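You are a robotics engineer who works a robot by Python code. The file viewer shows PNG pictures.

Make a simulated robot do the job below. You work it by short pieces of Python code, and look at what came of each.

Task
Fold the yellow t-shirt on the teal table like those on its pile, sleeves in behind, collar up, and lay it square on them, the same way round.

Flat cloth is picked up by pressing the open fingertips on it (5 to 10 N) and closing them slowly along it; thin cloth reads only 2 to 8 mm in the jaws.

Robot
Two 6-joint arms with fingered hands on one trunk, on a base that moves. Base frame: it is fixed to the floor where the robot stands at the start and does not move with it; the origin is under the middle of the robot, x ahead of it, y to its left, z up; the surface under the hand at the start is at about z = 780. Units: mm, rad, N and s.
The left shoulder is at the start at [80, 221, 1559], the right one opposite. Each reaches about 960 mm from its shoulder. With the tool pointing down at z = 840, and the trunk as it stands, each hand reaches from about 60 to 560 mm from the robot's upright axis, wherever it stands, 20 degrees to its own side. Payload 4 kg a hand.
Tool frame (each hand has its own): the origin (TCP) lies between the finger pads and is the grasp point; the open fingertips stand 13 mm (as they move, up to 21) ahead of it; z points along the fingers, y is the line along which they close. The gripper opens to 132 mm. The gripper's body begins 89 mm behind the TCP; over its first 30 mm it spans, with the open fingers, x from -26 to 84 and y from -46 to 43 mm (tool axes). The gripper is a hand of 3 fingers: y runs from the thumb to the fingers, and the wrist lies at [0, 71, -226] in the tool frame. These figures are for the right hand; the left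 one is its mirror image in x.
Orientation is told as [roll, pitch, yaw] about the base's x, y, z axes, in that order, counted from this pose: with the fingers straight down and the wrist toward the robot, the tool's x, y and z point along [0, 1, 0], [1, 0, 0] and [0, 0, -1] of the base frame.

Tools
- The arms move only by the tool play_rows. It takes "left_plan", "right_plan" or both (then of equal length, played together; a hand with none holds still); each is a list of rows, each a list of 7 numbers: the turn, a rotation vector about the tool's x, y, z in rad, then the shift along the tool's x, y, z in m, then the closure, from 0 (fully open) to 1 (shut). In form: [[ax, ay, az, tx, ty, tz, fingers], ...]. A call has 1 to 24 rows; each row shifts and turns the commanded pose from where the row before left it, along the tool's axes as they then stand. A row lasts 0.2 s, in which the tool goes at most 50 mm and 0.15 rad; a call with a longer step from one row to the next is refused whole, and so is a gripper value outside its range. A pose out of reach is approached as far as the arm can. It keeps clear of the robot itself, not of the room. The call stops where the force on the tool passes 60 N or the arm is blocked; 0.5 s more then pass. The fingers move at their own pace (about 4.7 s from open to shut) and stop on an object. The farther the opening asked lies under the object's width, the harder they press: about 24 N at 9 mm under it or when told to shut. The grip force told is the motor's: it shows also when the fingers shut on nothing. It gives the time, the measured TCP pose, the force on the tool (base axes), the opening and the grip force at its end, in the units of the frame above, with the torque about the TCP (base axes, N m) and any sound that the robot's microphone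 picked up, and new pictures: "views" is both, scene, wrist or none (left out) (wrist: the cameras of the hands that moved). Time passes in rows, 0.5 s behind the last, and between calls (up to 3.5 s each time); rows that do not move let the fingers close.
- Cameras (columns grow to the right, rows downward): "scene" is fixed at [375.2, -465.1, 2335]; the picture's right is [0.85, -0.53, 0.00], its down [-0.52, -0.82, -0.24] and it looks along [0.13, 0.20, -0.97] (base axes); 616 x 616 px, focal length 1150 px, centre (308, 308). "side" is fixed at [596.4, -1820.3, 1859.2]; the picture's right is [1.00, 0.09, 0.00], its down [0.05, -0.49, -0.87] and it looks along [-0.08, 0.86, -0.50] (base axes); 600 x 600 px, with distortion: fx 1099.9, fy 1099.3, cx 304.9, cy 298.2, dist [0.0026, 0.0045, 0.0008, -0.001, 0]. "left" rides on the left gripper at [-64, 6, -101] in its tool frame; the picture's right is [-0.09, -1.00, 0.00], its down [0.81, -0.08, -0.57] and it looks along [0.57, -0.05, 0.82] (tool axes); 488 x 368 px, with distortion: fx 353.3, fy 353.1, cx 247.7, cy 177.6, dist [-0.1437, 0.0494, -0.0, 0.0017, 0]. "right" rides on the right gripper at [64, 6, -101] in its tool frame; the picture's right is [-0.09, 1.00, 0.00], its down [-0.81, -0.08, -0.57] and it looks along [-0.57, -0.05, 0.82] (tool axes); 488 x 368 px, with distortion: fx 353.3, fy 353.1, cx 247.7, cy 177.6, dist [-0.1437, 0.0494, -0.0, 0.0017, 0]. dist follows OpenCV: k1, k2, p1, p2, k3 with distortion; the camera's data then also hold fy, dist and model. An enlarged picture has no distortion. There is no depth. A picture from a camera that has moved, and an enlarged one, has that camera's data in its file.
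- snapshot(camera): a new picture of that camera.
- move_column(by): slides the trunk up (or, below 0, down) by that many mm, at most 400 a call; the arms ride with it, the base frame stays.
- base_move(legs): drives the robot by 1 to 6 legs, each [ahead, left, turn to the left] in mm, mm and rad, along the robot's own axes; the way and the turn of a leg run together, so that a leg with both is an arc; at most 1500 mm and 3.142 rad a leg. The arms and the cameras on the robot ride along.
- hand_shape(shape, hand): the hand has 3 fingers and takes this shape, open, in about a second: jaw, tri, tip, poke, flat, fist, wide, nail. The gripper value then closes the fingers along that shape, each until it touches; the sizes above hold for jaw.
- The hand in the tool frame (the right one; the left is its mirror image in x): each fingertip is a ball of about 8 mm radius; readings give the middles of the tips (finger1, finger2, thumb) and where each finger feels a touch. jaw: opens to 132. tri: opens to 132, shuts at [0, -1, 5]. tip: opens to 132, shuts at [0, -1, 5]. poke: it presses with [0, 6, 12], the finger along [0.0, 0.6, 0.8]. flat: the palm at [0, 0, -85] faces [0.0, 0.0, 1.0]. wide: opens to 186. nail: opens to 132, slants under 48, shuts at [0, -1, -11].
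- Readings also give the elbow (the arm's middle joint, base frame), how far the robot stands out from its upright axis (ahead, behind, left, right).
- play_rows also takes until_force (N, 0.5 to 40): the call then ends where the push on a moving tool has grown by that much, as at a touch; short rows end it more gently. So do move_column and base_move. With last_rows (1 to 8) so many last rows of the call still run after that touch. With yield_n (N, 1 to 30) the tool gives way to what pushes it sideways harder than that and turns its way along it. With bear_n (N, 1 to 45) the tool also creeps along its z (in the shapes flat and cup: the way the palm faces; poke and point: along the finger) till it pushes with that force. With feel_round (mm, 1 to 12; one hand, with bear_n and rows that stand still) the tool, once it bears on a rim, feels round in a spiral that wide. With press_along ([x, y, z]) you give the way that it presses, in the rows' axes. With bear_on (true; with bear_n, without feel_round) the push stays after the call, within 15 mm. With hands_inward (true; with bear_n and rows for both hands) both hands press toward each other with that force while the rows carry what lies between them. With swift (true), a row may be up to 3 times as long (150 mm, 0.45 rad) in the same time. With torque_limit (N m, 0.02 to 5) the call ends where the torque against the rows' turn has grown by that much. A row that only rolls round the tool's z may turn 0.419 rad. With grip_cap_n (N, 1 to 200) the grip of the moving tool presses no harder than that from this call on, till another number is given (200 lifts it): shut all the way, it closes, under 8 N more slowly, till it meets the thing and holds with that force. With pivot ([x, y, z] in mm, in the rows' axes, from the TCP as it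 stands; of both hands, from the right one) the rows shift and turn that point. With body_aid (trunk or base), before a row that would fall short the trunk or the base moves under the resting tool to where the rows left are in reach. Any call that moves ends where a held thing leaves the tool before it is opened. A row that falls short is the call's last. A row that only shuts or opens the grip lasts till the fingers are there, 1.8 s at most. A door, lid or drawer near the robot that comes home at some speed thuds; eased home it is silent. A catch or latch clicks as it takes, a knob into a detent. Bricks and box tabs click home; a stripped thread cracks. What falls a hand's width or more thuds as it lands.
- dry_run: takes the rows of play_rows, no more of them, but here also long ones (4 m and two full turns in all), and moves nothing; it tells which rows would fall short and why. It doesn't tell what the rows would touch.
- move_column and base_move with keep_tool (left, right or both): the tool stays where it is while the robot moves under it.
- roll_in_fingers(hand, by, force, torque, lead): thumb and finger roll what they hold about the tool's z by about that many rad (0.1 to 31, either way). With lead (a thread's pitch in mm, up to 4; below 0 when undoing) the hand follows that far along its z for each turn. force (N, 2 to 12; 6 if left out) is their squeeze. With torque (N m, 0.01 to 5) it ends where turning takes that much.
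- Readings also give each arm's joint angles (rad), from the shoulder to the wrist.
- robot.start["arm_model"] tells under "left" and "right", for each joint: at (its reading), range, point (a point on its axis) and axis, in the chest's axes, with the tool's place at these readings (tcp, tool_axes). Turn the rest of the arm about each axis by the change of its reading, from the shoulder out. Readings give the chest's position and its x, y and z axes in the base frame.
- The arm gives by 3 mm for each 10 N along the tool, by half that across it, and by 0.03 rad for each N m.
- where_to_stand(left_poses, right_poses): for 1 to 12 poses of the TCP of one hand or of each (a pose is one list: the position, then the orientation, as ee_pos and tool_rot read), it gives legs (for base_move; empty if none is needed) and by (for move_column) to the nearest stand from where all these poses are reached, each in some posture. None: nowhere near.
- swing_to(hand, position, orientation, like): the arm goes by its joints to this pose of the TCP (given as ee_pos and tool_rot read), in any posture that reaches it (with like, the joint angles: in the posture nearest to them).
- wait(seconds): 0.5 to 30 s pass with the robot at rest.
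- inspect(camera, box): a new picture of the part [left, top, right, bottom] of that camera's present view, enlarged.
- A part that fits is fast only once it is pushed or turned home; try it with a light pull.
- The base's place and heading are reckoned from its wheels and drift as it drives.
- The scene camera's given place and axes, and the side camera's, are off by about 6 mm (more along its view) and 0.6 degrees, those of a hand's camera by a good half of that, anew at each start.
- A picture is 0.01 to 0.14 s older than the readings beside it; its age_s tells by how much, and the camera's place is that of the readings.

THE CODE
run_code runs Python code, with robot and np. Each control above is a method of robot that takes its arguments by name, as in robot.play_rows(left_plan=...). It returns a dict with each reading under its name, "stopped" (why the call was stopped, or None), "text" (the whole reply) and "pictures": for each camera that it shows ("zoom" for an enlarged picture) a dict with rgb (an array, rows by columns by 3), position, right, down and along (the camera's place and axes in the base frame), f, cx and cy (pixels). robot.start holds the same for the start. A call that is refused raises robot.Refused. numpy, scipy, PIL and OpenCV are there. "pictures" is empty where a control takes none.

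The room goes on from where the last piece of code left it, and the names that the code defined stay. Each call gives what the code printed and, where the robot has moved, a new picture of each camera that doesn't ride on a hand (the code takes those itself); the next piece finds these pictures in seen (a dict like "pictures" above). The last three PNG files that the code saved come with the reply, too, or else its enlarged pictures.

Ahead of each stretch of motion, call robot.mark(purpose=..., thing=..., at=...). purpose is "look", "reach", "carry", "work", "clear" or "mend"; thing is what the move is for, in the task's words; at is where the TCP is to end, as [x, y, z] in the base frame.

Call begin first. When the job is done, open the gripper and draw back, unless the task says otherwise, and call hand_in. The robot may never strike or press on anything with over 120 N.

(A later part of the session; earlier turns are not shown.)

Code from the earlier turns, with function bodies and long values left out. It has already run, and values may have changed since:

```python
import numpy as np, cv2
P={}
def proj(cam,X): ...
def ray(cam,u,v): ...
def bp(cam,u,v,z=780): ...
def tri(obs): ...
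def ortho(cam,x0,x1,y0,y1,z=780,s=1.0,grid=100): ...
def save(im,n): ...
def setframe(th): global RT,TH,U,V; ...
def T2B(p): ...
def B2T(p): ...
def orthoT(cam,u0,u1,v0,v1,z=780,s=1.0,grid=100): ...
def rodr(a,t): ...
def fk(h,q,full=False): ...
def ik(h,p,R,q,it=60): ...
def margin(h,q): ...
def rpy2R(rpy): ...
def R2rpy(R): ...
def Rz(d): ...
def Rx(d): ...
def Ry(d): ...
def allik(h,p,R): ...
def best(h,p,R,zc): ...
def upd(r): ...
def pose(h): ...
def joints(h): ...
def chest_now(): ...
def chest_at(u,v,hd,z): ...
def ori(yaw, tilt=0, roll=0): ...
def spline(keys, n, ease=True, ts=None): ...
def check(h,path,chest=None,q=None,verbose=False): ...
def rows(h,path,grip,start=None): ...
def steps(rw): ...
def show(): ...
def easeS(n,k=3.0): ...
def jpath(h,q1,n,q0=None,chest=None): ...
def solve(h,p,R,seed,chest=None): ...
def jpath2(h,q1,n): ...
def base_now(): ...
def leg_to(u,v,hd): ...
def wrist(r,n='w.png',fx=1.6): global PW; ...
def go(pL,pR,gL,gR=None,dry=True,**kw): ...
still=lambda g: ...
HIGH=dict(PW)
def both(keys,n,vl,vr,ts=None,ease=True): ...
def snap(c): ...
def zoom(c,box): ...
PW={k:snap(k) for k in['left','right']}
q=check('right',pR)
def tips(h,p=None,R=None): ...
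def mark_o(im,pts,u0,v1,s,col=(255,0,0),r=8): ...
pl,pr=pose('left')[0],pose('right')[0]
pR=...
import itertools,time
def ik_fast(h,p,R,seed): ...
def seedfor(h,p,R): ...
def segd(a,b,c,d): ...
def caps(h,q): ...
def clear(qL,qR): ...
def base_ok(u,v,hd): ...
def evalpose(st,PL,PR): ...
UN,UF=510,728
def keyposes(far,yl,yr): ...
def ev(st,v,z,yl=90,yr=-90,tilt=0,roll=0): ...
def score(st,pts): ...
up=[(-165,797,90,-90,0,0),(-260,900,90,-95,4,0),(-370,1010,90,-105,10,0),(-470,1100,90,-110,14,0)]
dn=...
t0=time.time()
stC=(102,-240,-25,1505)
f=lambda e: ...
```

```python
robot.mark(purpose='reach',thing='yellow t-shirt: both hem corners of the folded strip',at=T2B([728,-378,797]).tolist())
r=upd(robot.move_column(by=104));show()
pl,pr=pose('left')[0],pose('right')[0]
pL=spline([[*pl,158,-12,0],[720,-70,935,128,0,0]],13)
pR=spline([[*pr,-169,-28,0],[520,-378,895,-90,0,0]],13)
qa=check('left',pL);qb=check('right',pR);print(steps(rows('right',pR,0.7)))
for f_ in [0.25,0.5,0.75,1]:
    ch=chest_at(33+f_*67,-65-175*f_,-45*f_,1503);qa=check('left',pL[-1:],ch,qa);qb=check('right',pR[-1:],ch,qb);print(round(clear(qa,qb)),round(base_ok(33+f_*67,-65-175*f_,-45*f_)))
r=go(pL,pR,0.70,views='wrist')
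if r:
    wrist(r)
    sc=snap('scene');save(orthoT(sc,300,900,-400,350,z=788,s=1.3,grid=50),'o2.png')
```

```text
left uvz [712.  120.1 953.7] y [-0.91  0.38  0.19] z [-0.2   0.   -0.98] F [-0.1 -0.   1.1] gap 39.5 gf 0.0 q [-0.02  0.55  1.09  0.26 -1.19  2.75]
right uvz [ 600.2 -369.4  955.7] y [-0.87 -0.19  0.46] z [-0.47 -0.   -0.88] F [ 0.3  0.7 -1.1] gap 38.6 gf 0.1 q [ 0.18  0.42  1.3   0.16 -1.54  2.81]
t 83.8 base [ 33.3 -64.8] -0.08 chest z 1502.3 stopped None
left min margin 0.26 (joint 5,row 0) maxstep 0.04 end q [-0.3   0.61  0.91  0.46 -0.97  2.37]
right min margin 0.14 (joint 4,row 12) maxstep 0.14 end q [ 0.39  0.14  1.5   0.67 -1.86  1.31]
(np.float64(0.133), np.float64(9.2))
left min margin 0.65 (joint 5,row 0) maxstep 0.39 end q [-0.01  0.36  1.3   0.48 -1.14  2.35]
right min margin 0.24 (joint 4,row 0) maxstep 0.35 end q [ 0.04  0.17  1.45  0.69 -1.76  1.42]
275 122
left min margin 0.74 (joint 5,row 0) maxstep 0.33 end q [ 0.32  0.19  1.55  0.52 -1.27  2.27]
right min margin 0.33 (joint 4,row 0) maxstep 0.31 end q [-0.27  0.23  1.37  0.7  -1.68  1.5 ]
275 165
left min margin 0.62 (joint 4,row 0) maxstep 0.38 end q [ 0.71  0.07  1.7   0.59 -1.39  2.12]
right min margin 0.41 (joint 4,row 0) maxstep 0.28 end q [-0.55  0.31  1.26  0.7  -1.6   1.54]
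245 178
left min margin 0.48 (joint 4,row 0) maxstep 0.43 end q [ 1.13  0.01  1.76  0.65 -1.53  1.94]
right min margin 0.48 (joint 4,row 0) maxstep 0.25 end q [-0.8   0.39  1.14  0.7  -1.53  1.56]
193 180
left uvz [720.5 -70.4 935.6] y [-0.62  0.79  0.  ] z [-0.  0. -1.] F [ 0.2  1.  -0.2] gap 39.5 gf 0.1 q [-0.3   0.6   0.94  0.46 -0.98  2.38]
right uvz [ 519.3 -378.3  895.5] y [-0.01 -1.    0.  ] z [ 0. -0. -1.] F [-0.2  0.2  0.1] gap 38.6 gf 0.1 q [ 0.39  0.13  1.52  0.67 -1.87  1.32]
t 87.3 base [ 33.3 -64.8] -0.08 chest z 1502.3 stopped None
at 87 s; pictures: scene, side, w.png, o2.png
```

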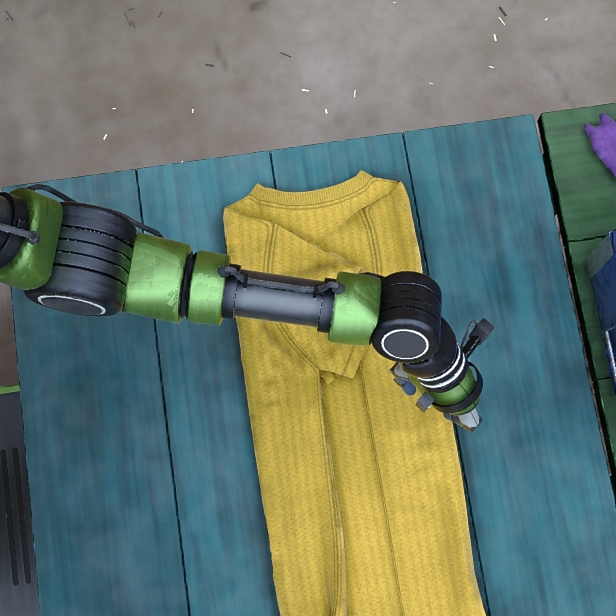

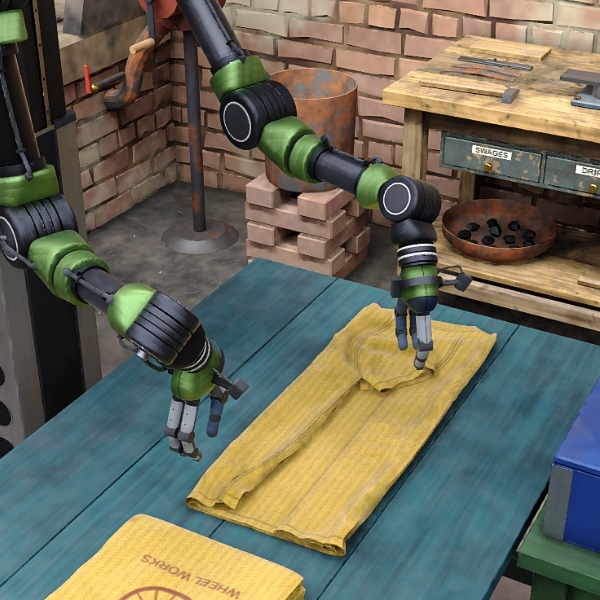

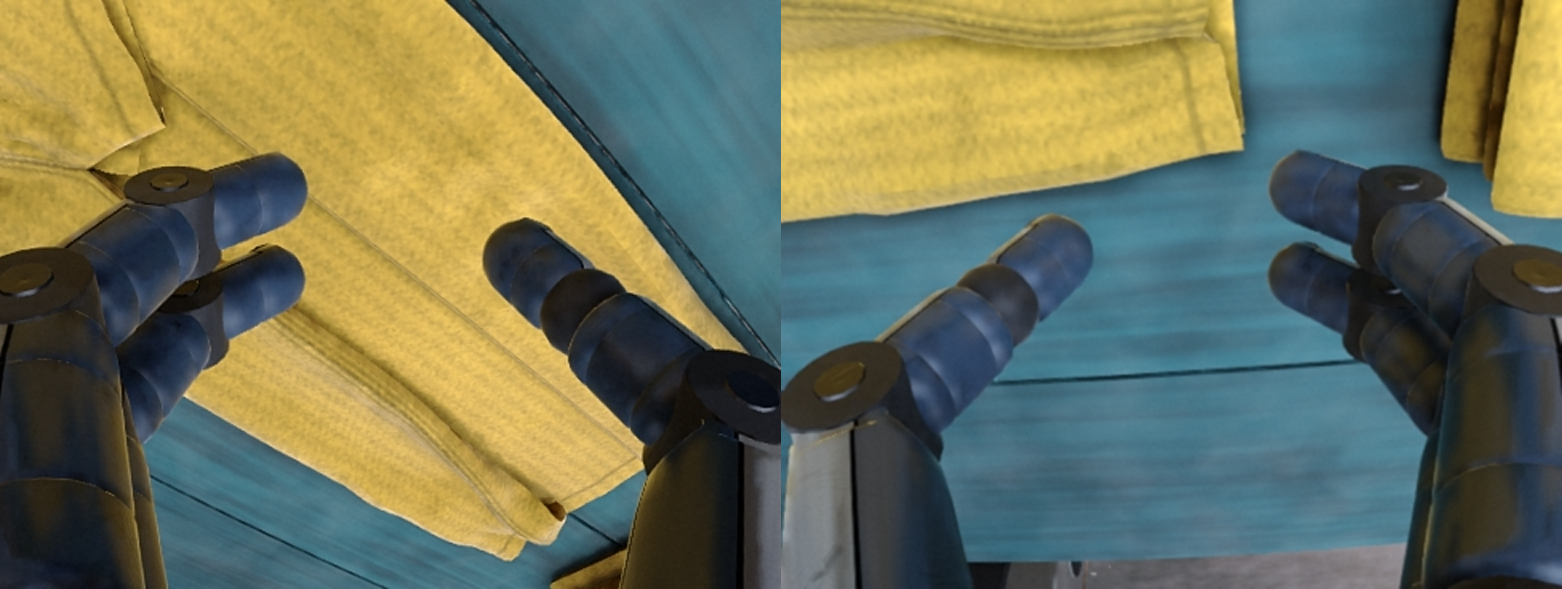

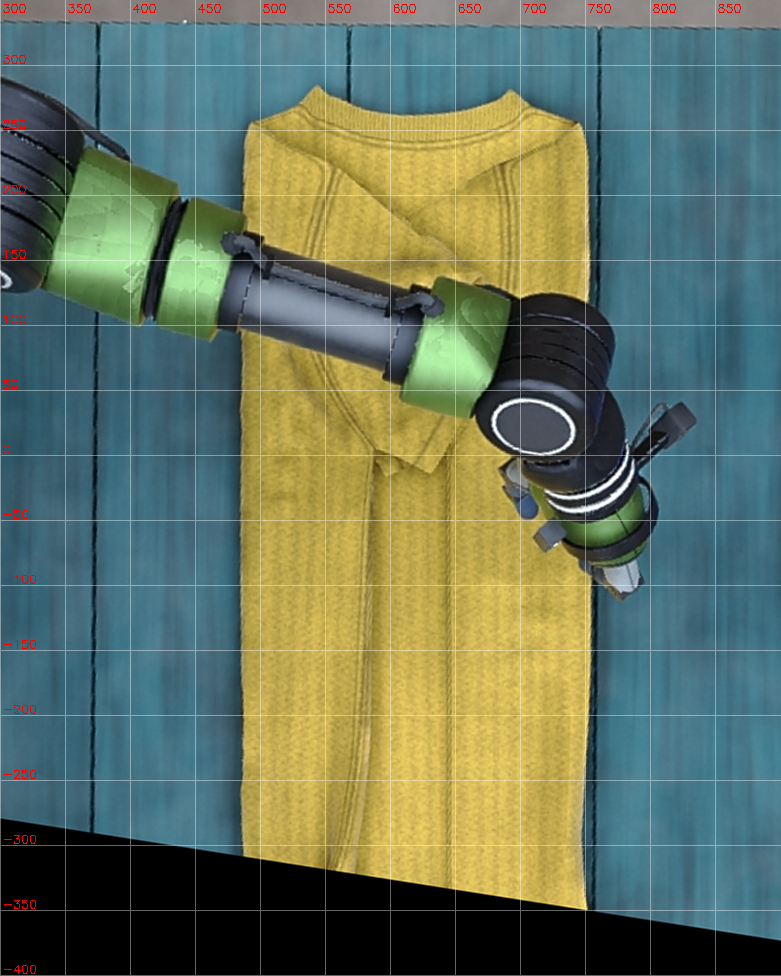

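```python
sd=seen['side']
save(cv2.resize(np.hstack([P['side']['rgb'][200:480,0:140],sd['rgb'][200:480,0:140]]),None,fx=4,fy=4,interpolation=cv2.INTER_CUBIC),'z.png')
def bearing(px,bu,bv,hd):
    o=B2T(sd['position'])[:2]-[bu,bv];d=B2T(ray(sd,*px))[:2];R=Rz(-hd)[:2,:2];return R@o,R@d
o1,d1=bearing((85,400),-2.9,1.2,23.19);o2,d2=bearing((99,370),33.3,-64.8,-0.08)
t=np.linalg.solve(np.stack([d1,-d2],1),o2-o1);print(o1+t[0]*d1)
save(orthoT(HIGH['left'],-600,200,-450,300,z=270,s=1.2,grid=50),'o1.png')
```

```text
[-67.96 113.62]
at 87 s; pictures: z.png, o1.png
```

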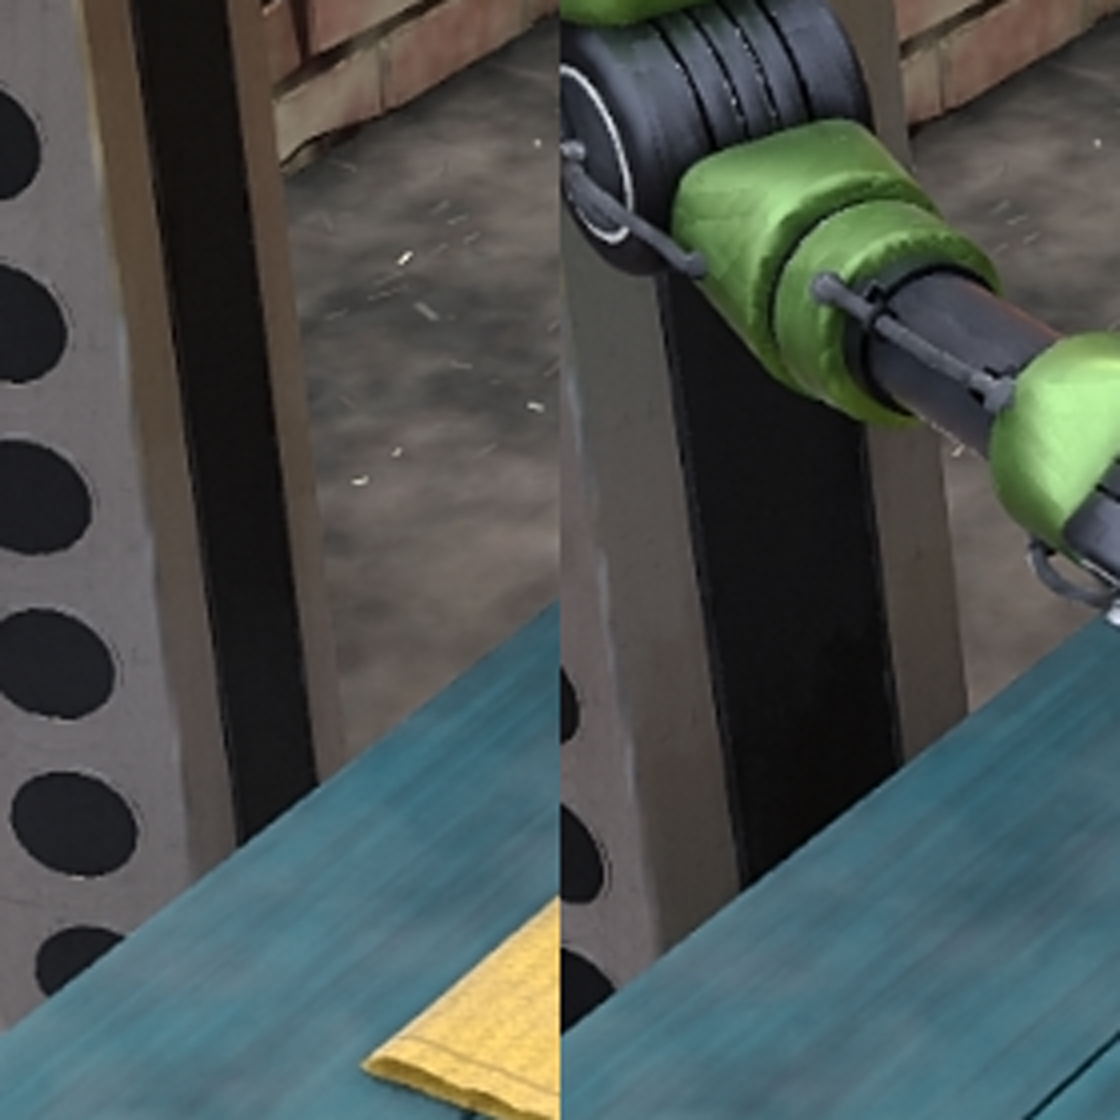

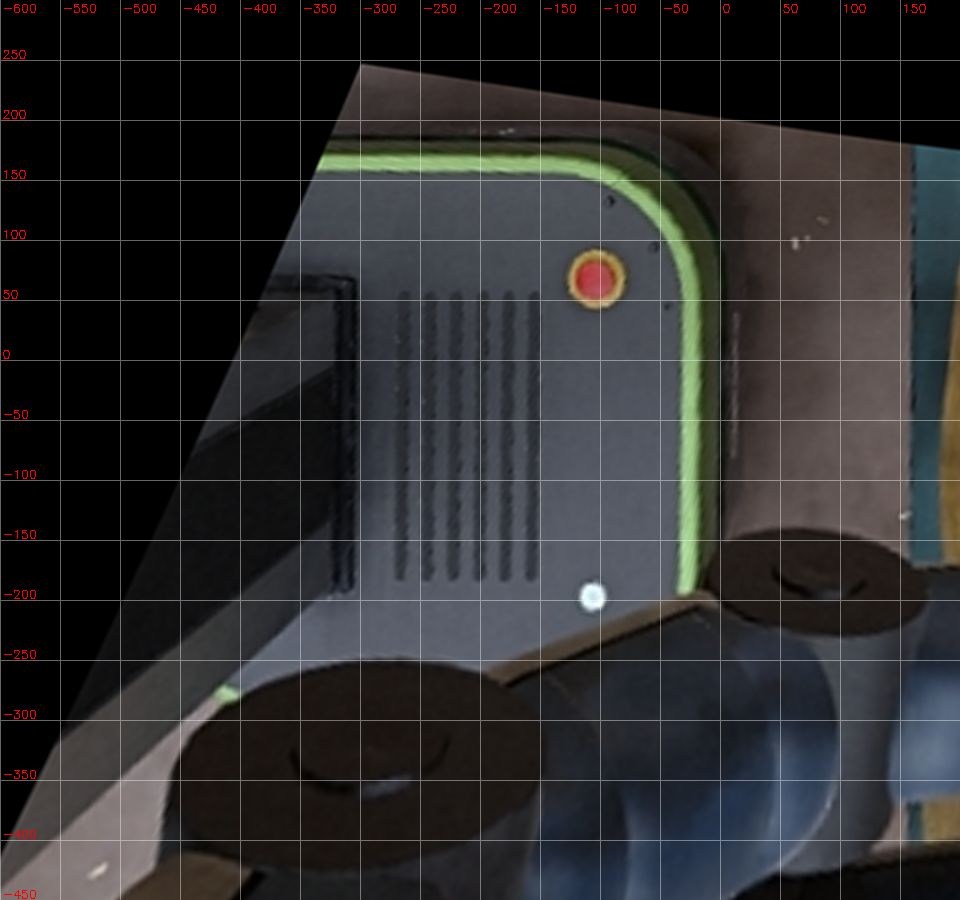

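```python
lg=leg_to(102,-235,-45);print(lg)
r=upd(robot.base_move(legs=[lg],keep_tool='both'));show()
if not r['stopped']:
    pl,pr=pose('left')[0],pose('right')[0]
    pL=spline([[*pl,128,0,0],[724,-300,885,98,0,0],[724,-376,845,90,0,0]],14,ts=[0,0.72,1])
    pR=spline([[*pr,-90,0,0],[519,-378,845,-90,0,0]],14)
    qa=check('left',pL);qb=check('right',pR);print(clear(qa,qb))
    r=go(pL,pR,0.68,views='wrist')
    if r:
        wrist(r)
        a=mark_o(orthoT(PW['left'],600,800,-520,-300,z=790,s=3,grid=20),tips('left'),600,-300,3)
        b=mark_o(orthoT(PW['right'],400,600,-520,-300,z=790,s=3,grid=20),tips('right'),400,-300,3)
        save(np.hstack([b,a]),'o1.png')
```

```text
[132.00404709992674, -134.3064387366131, -0.784059879112127]
left uvz [721.2 -76.9 935.6] y [-0.6  0.8 -0. ] z [ 0.   -0.01 -1.  ] F [0.5 0.1 0.9] gap 39.5 gf 0.0 q [ 1.12 -0.01  1.79  0.66 -1.53  1.96]
right uvz [ 515.1 -382.5  895.4] y [-0.02 -1.    0.  ] z [-0. -0. -1.] F [-0.3  0.2 -0.1] gap 38.6 gf 0.0 q [-0.78  0.36  1.2   0.69 -1.55  1.57]
t 94.2 base [ 103.1 -235.2] -45.86 chest z 1502.3 stopped None
left min margin 0.50 (joint 4,row 0) maxstep 0.08 end q [ 0.4   0.18  1.3   0.67 -1.25  1.83]
right min margin 0.44 (joint 4,row 0) maxstep 0.04 end q [-0.78  0.42  0.95  0.71 -1.42  1.43]
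70.52929210917534
left uvz [ 723.1 -377.7  845.2] y [-0.  1. -0.] z [-0. -0. -1.] F [ 0.1  0.3 -0.2] gap 42.6 gf 0.1 q [ 0.4   0.16  1.32  0.68 -1.25  1.83]
right uvz [ 517.9 -378.9  844.9] y [ 0. -1. -0.] z [-0.  0. -1.] F [0.4 0.2 0.1] gap 40.6 gf 0.1 q [-0.79  0.41  0.97  0.71 -1.43  1.44]
t 98.2 base [ 103.2 -235.1] -45.86 chest z 1502.3 stopped None
at 98 s; pictures: scene, side, w.png, o1.png
```

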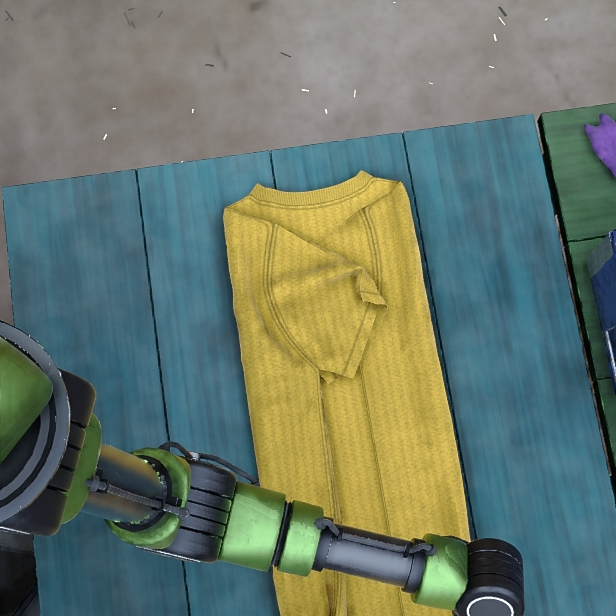

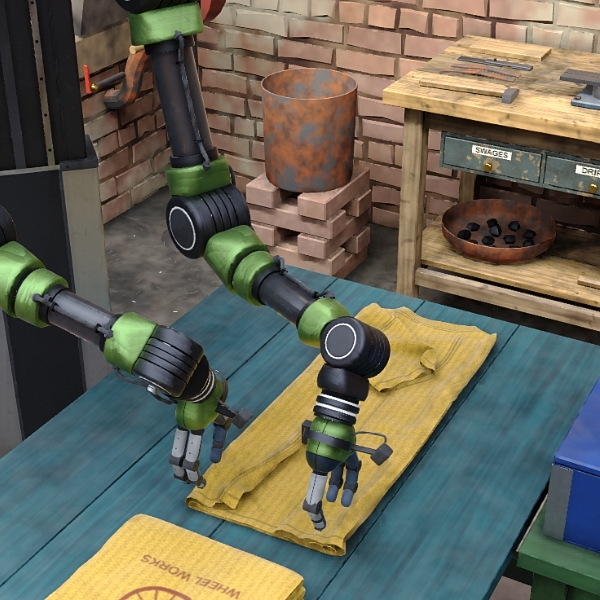

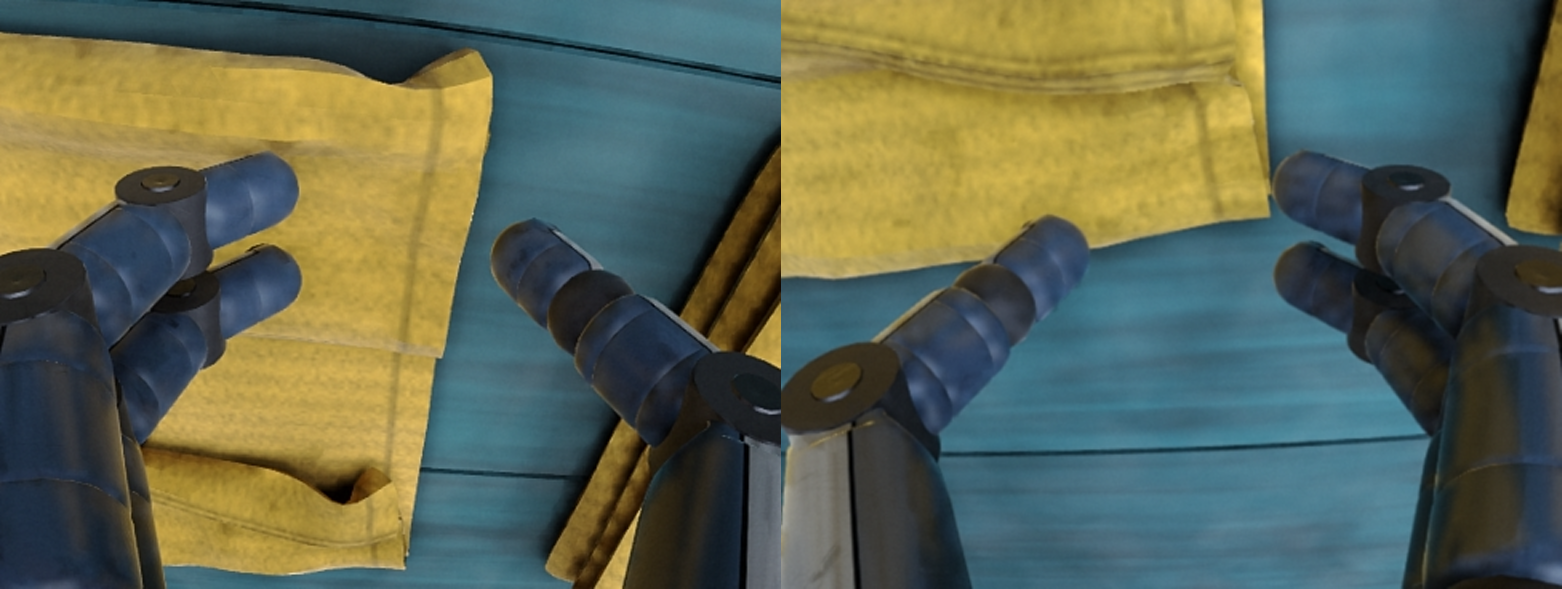

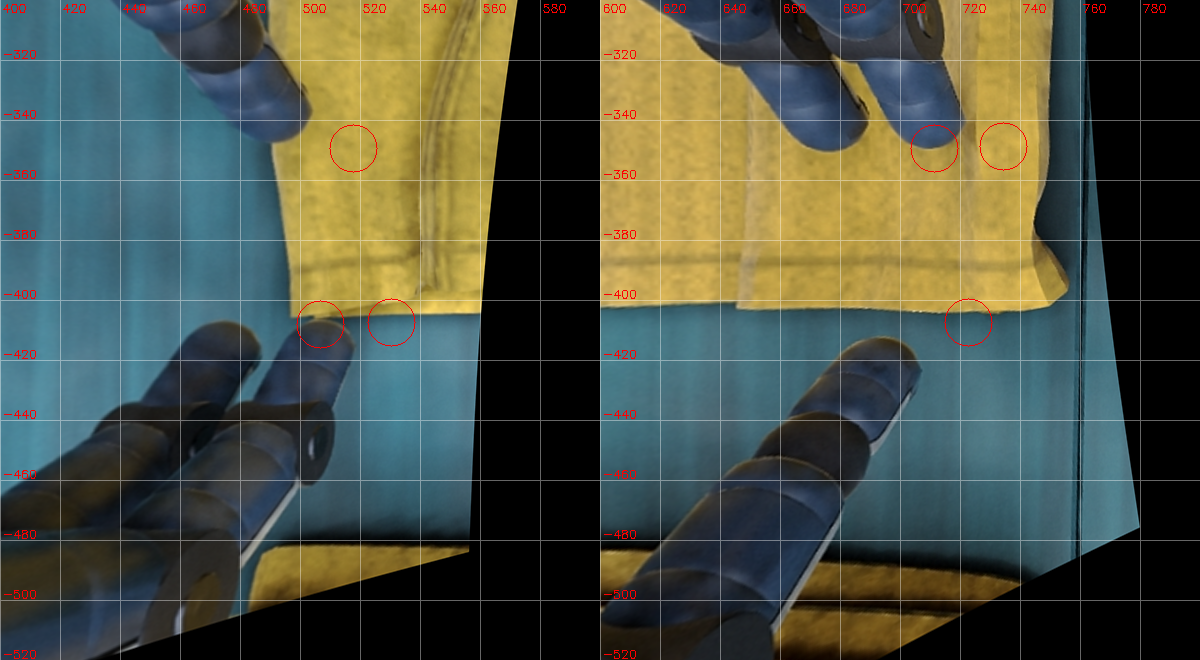

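```python
pl,pr=pose('left')[0],pose('right')[0]
pL=spline([[*pl,90,0,0],[722,-377,801,90,0,0]],5)
pR=spline([[*pr,-90,0,0],[520,-378,801,-90,0,0]],5)
r=go(pL,pR,0.68)
g=np.r_[[0.68]*5,np.linspace(0.71,1,11),1]
r=upd(robot.play_rows(left_plan=still(g),right_plan=still(g),bear_n=7,views='wrist'));show();wrist(r)
z=zoom('side',[165,420,365,600]);save(z['rgb'],'z.png')
sc=snap('scene');save(orthoT(sc,300,900,-400,350,z=788,s=1.3,grid=50),'o2.png')
```

```text
left uvz [ 722.2 -377.1  801.7] y [0. 1. 0.] z [-0.    0.01 -1.  ] F [-0.4  0.1  0.3] gap 42.6 gf 0.0 q [ 0.4   0.2   1.15  0.7  -1.15  1.73]
right uvz [ 520.3 -378.5  801.2] y [ 0. -1.  0.] z [-0.   -0.01 -1.  ] F [-0.2  0.2  0.1] gap 40.6 gf 0.1 q [-0.79  0.5   0.69  0.73 -1.28  1.32]
t 99.7 base [ 103.2 -235.1] -45.86 chest z 1502.3 stopped None
left uvz [ 722.6 -376.5  794.9] y [0.   1.   0.01] z [ 0.    0.01 -1.  ] F [-0.1  1.7  7.2] gap 9.0 gf 23.7 q [ 0.4   0.21  1.11  0.71 -1.13  1.71]
right uvz [ 521.1 -377.9  793.9] y [ 0. -1.  0.] z [-0. -0. -1.] F [0.2 0.8 6.9] gap 11.2 gf 24.5 q [-0.79  0.53  0.61  0.74 -1.25  1.28]
t 105.5 base [ 103.2 -235.1] -45.86 chest z 1502.4 stopped None
at 106 s; pictures: scene, side, w.png, z.png, o2.png
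```

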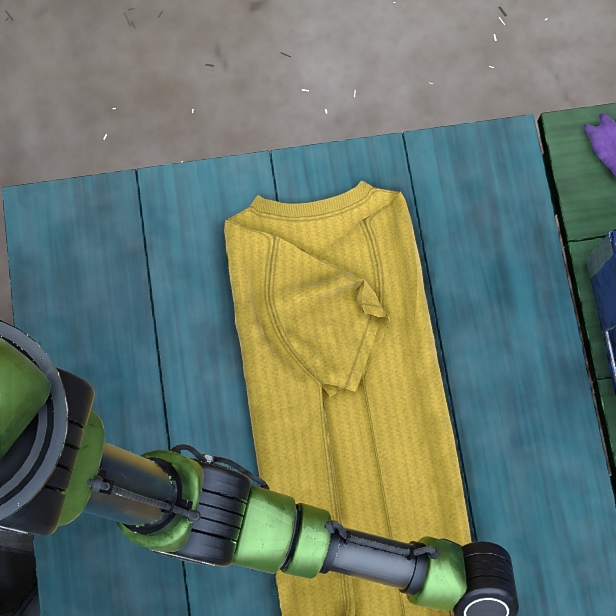

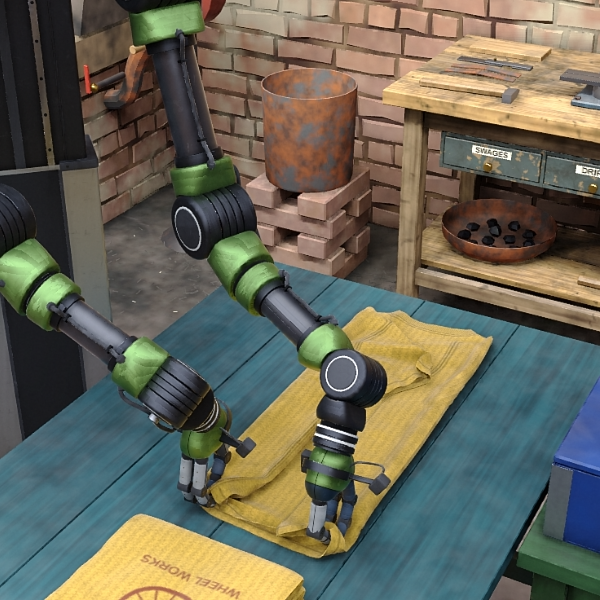

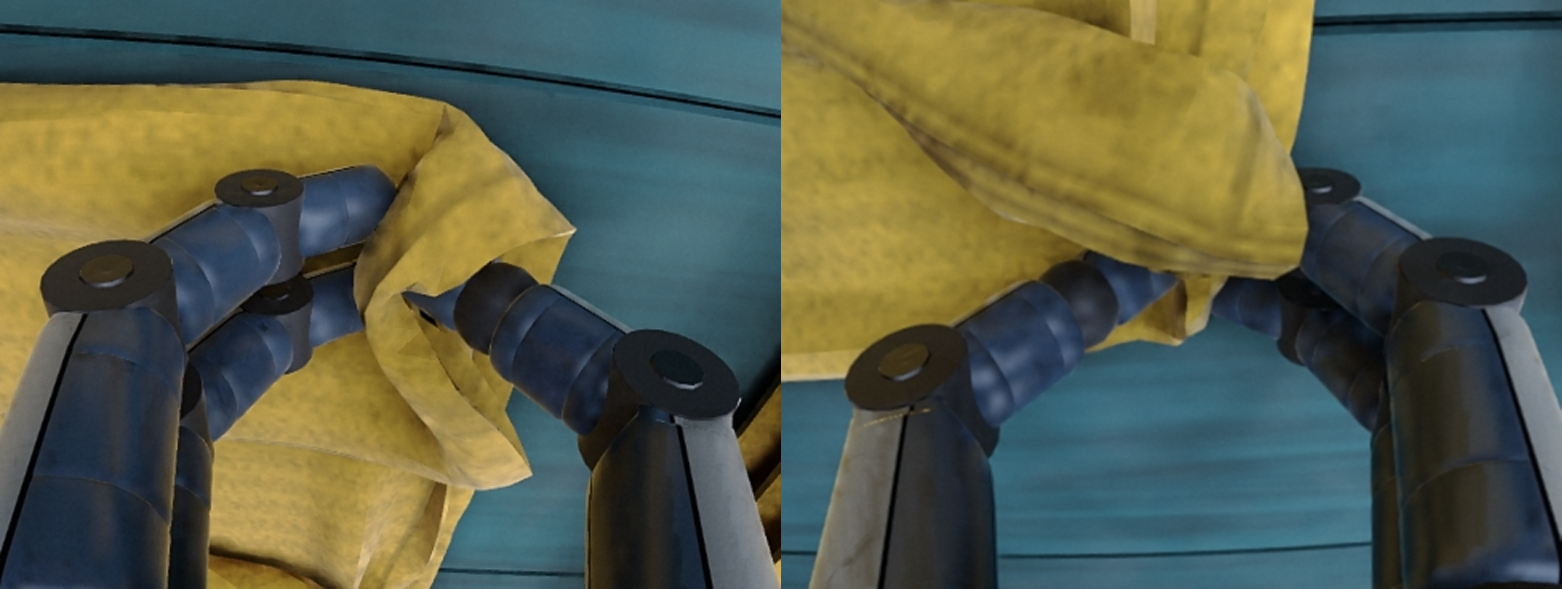

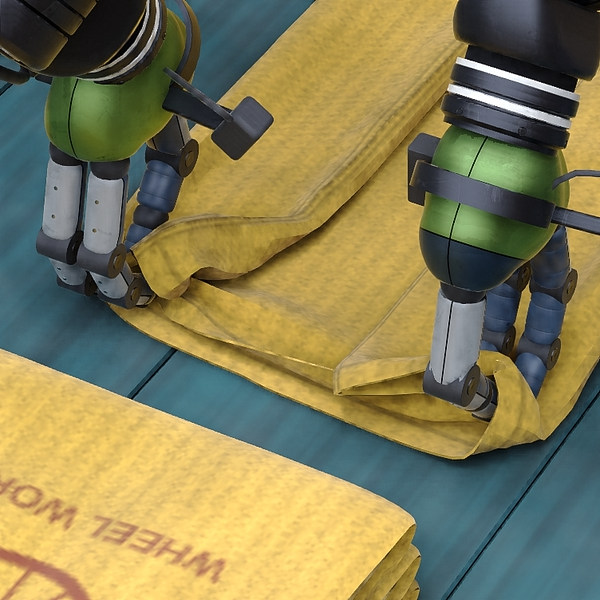

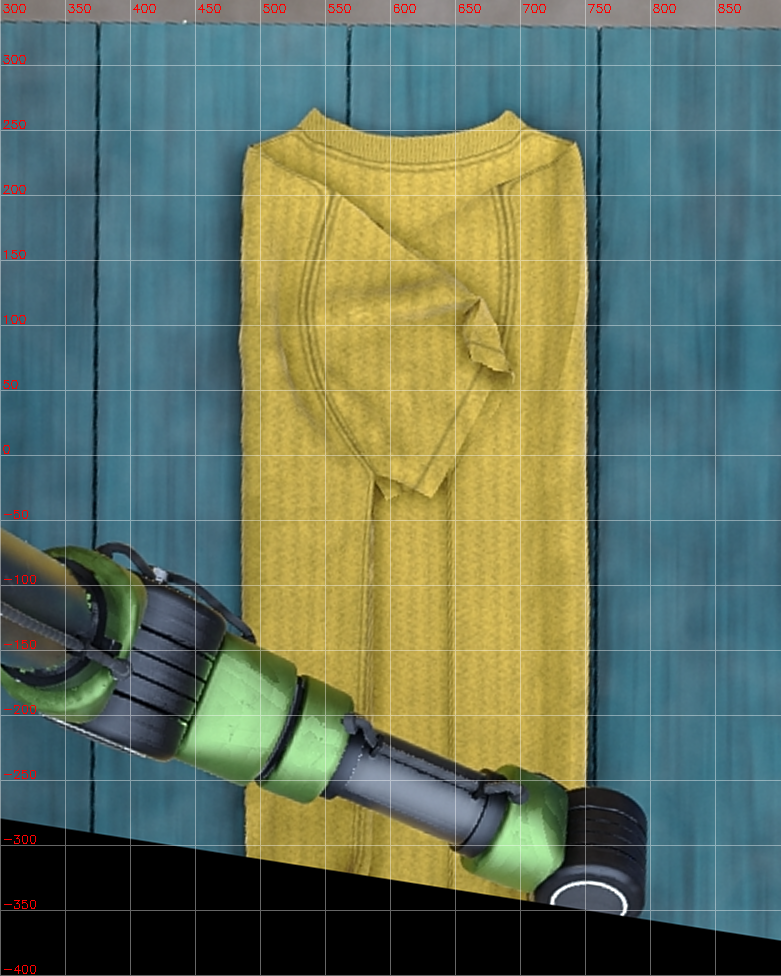

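```python
robot.mark(purpose='carry',thing='yellow t-shirt: draw its hem half onto the pile',at=T2B([720,-800,860]).tolist())
pl,pr=pose('left')[0],pose('right')[0]
def two(keys,n,uL,uR,ts=None,ease=True):
    # keys: v,z,yawL,yawR,tilt,roll
    return (spline([[uL,k[0],k[1],k[2],k[4],k[5]] for k in keys],n,ts=ts,ease=ease),spline([[uR,k[0],k[1],k[3],k[4],k[5]] for k in keys],n,ts=ts,ease=ease))
pL=spline([[*pl,90,0,0],[722,-385,860,90,0,0],[722,-420,915,90,0,0]],10)
pR=spline([[*pr,-90,0,0],[520,-386,860,-90,0,0],[520,-421,915,-90,0,0]],10)
check('left',pL);check('right',pR)
r=go(pL,pR,1.0,views='wrist')
if r:
    wrist(r)
    z=zoom('side',[150,360,390,600]);save(z['rgb'],'z.png')
```

```text
left min margin 0.66 (joint 4,row 9) maxstep 0.07 end q [ 0.31  0.21  1.47  0.62 -1.35  2.02]
right min margin 0.36 (joint 4,row 9) maxstep 0.11 end q [-0.7   0.39  1.2   0.7  -1.65  1.51]
left uvz [ 721.2 -420.3  913.2] y [ 0.  1. -0.] z [-0. -0. -1.] F [-0.7  0.7 -0.4] gap 7.0 gf 24.2 q [ 0.31  0.19  1.49  0.62 -1.35  2.02]
right uvz [ 518.3 -421.5  912.4] y [ 0. -1.  0.] z [-0.   -0.01 -1.  ] F [ 0.3  0.6 -0.8] gap 10.1 gf 24.2 q [-0.71  0.38  1.23  0.69 -1.65  1.52]
t 108.1 base [ 103.2 -235.1] -45.86 chest z 1502.3 stopped None
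at 108 s; pictures: scene, side, w.png, z.png
```

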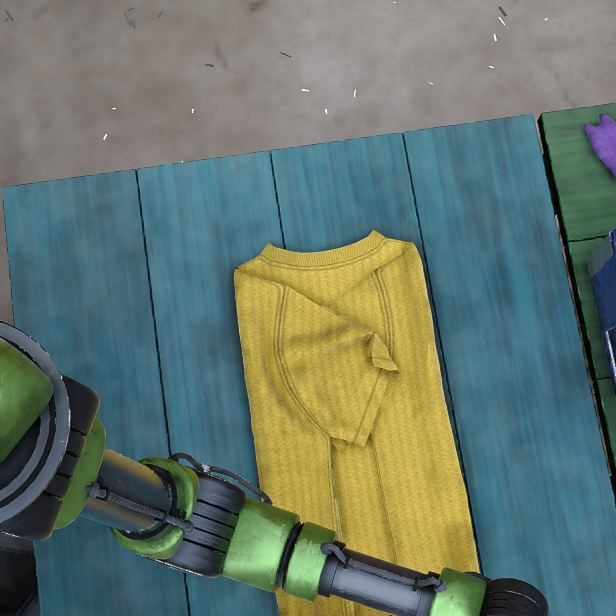

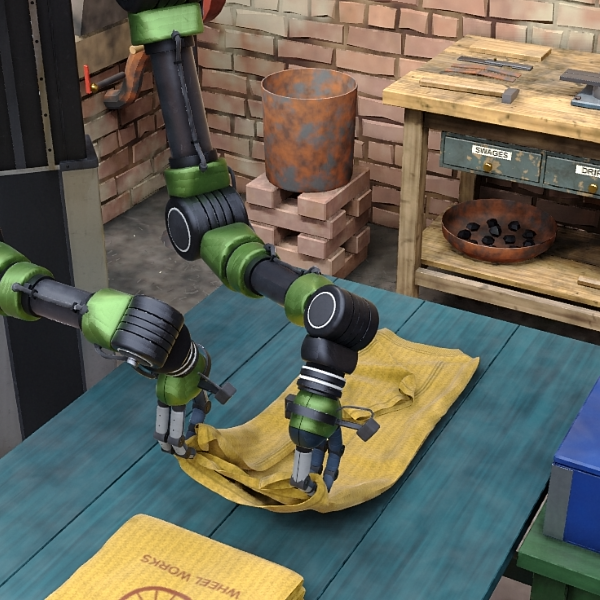

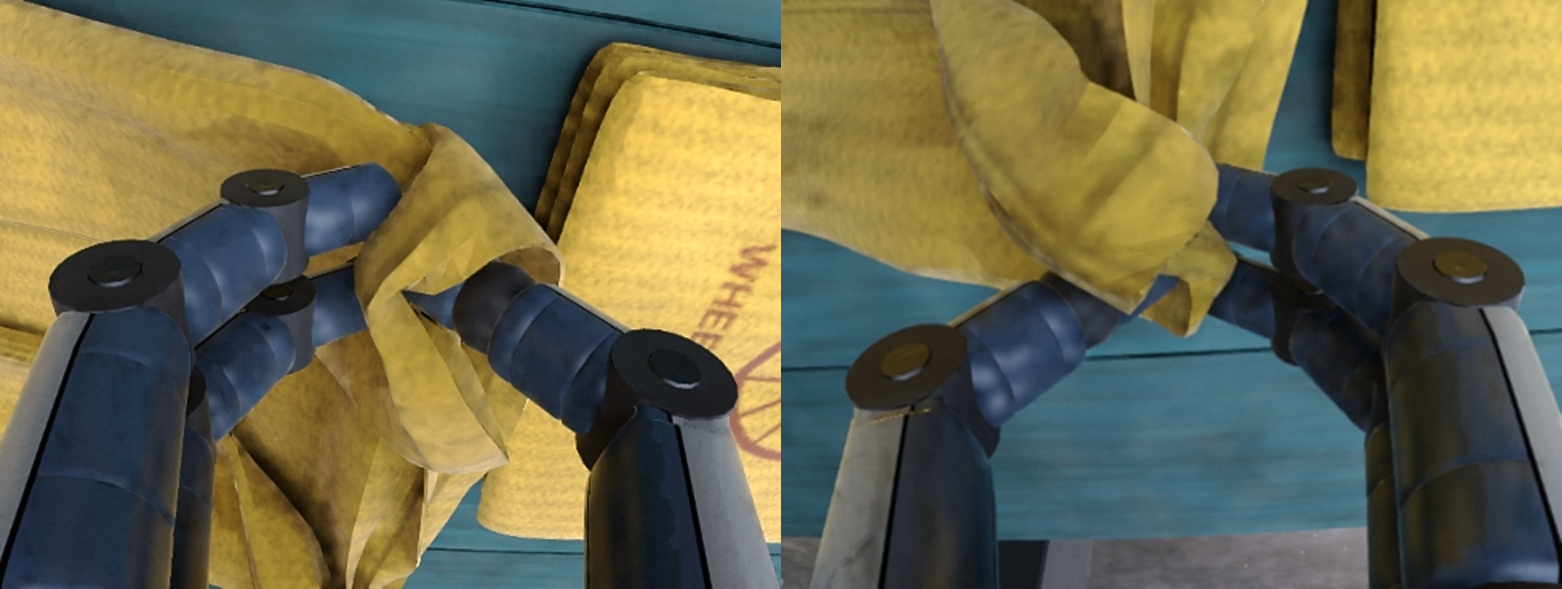

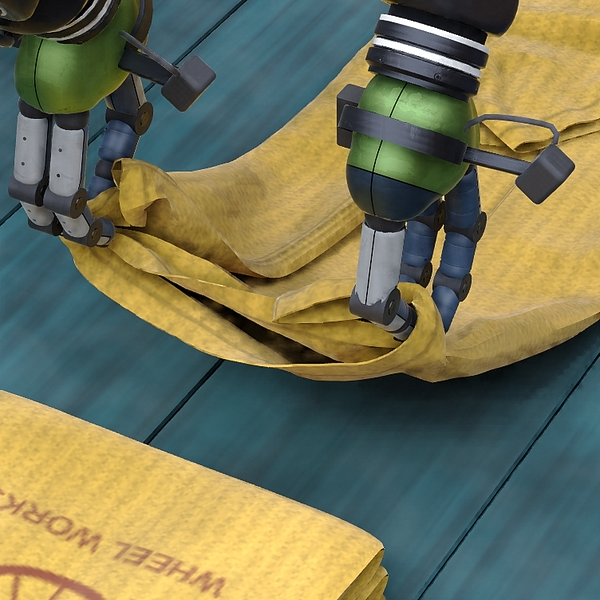

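```python
for px in [(240,368),(300,380),(350,378)]:
    d=B2T(ray(z,*px));o=B2T(z['position']);print([np.round(o+d*(v-o[1])/d[1]) for v in(-410,-430,-450)])
d=B2T(ray(z,300,380));o=B2T(z['position']);zs=(o+d*(-415-o[1])/d[1])[2]
save(orthoT(PW['left'],440,800,-700,-400,z=828,s=2.5,grid=20),'o1.png')
p,hd=base_now();lg=leg_to(p[0]-4,-478,hd);print(zs,lg,base_ok(p[0]-4,-478,hd))
if zs>845:
    r=upd(robot.base_move(legs=[lg]));show();print(r['text'][:200])
    PW={k:snap(k) for k in['left','right']};wrist({'pictures':PW})
    save(np.hstack([orthoT(PW['right'],400,620,-900,-560,z=828,s=2.5,grid=20),orthoT(PW['left'],440,820,-900,-560,z=828,s=2.5,grid=20)]),'o2.png')
```

```text
[array([ 612., -410.,  823.]), array([ 625., -430.,  843.]), array([ 637., -450.,  863.])]
[array([ 652., -410.,  830.]), array([ 664., -430.,  850.]), array([ 676., -450.,  870.])]
[array([ 684., -410.,  845.]), array([ 695., -430.,  865.]), array([ 707., -450.,  885.])]
835.3522999999988 [171.48484971743144, -172.01009745926464, 0.0] 57.67588246841186
at 108 s; pictures: o1.png
```

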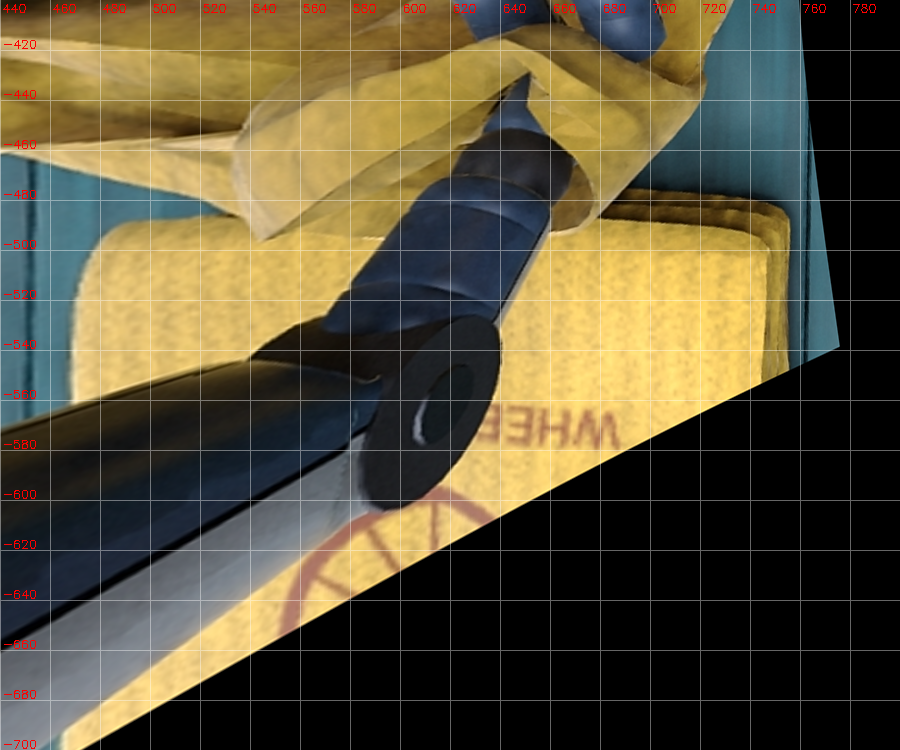

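```python
pl,pr=pose('left')[0],pose('right')[0]
pL=spline([[*pl,90,0,0],[722,-450,935,90,0,0],[722,-505,940,90,0,0]],7)
pR=spline([[*pr,-90,0,0],[513,-451,935,-90,0,0],[511,-506,940,-90,0,0]],7)
check('left',pL);check('right',pR)
r=go(pL,pR,1.0)
z=zoom('side',[130,400,330,600]);save(z['rgb'],'z.png')
```

```text
left min margin 0.65 (joint 4,row 2) maxstep 0.04 end q [ 0.16  0.33  1.36  0.57 -1.28  2.16]
right min margin 0.20 (joint 4,row 6) maxstep 0.04 end q [-0.54  0.4   1.26  0.7  -1.81  1.43]
left uvz [ 722.4 -504.4  940.2] y [-0.  1. -0.] z [ 0.01 -0.   -1.  ] F [-0.4  1.  -0.1] gap 7.0 gf 23.9 q [ 0.16  0.32  1.4   0.56 -1.29  2.17]
right uvz [ 510.6 -506.6  939.4] y [-0.01 -1.   -0.  ] z [ 0.01  0.   -1.  ] F [ 0.2  0.6 -0.7] gap 10.1 gf 23.7 q [-0.54  0.38  1.29  0.7  -1.8   1.44]
t 110.0 base [ 103.2 -235.1] -45.86 chest z 1502.3 stopped None
at 110 s; pictures: scene, side, z.png
```

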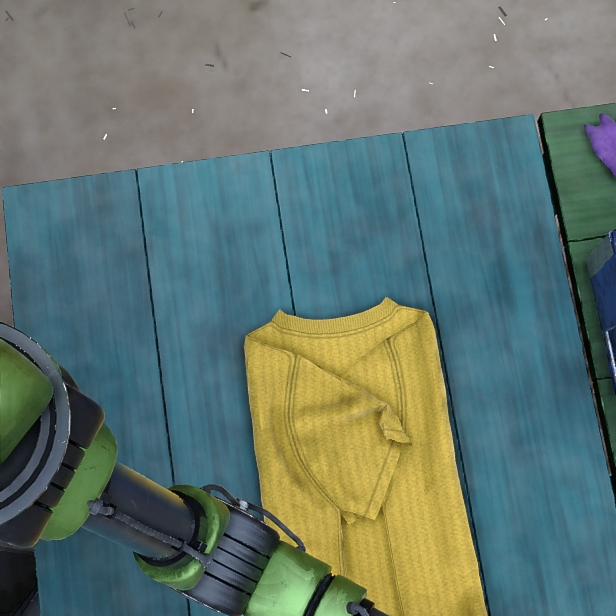

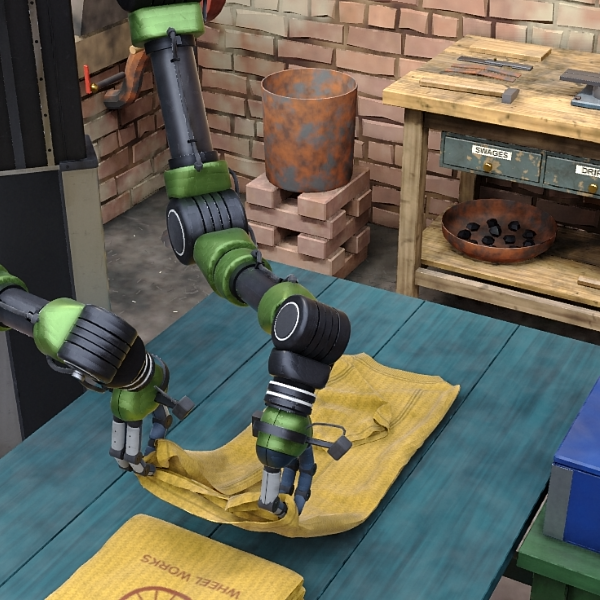

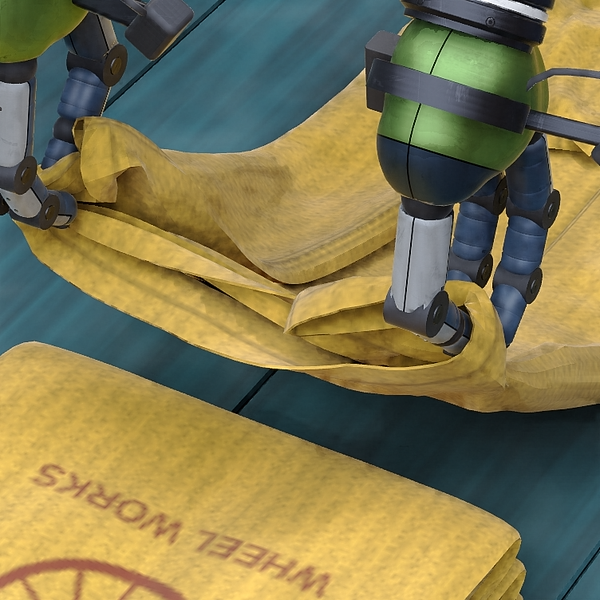

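```python
p,hd=base_now();lg=leg_to(p[0]-3,-476,hd)
r=upd(robot.base_move(legs=[lg]));show();print(r['text'][:100])
PW={k:snap(k) for k in['left','right']};wrist({'pictures':PW})
save(np.hstack([orthoT(PW['right'],400,620,-940,-600,z=830,s=2.2,grid=20),orthoT(PW['left'],440,820,-940,-600,z=830,s=2.2,grid=20)]),'o2.png')
z=zoom('side',[100,370,330,600]);save(z['rgb'],'z.png')
```

```text
left uvz [ 717.5 -743.4  940.2] y [-0.  1. -0.] z [ 0.01 -0.   -1.  ] F [-0.5  0.3 -0.3] gap 7.0 gf 23.3 q [ 0.16  0.31  1.4   0.56 -1.29  2.17]
right uvz [ 505.9 -745.3  939.7] y [-0.01 -1.   -0.  ] z [ 0.01  0.   -1.  ] F [ 0.4  0.4 -0.6] gap 10.1 gf 24.2 q [-0.54  0.38  1.29  0.7  -1.8   1.44]
t 112.7 base [ 102.  -473.6] -45.68 chest z 1502.3 stopped None
t: 112.7
left_ee_pos: [364.9, -966.6, 940.2]
left_tool_rot: [-0.005, 0.004, 1.168]
left_contact_forc
at 113 s; pictures: scene, side, w.png, o2.png, z.png
```

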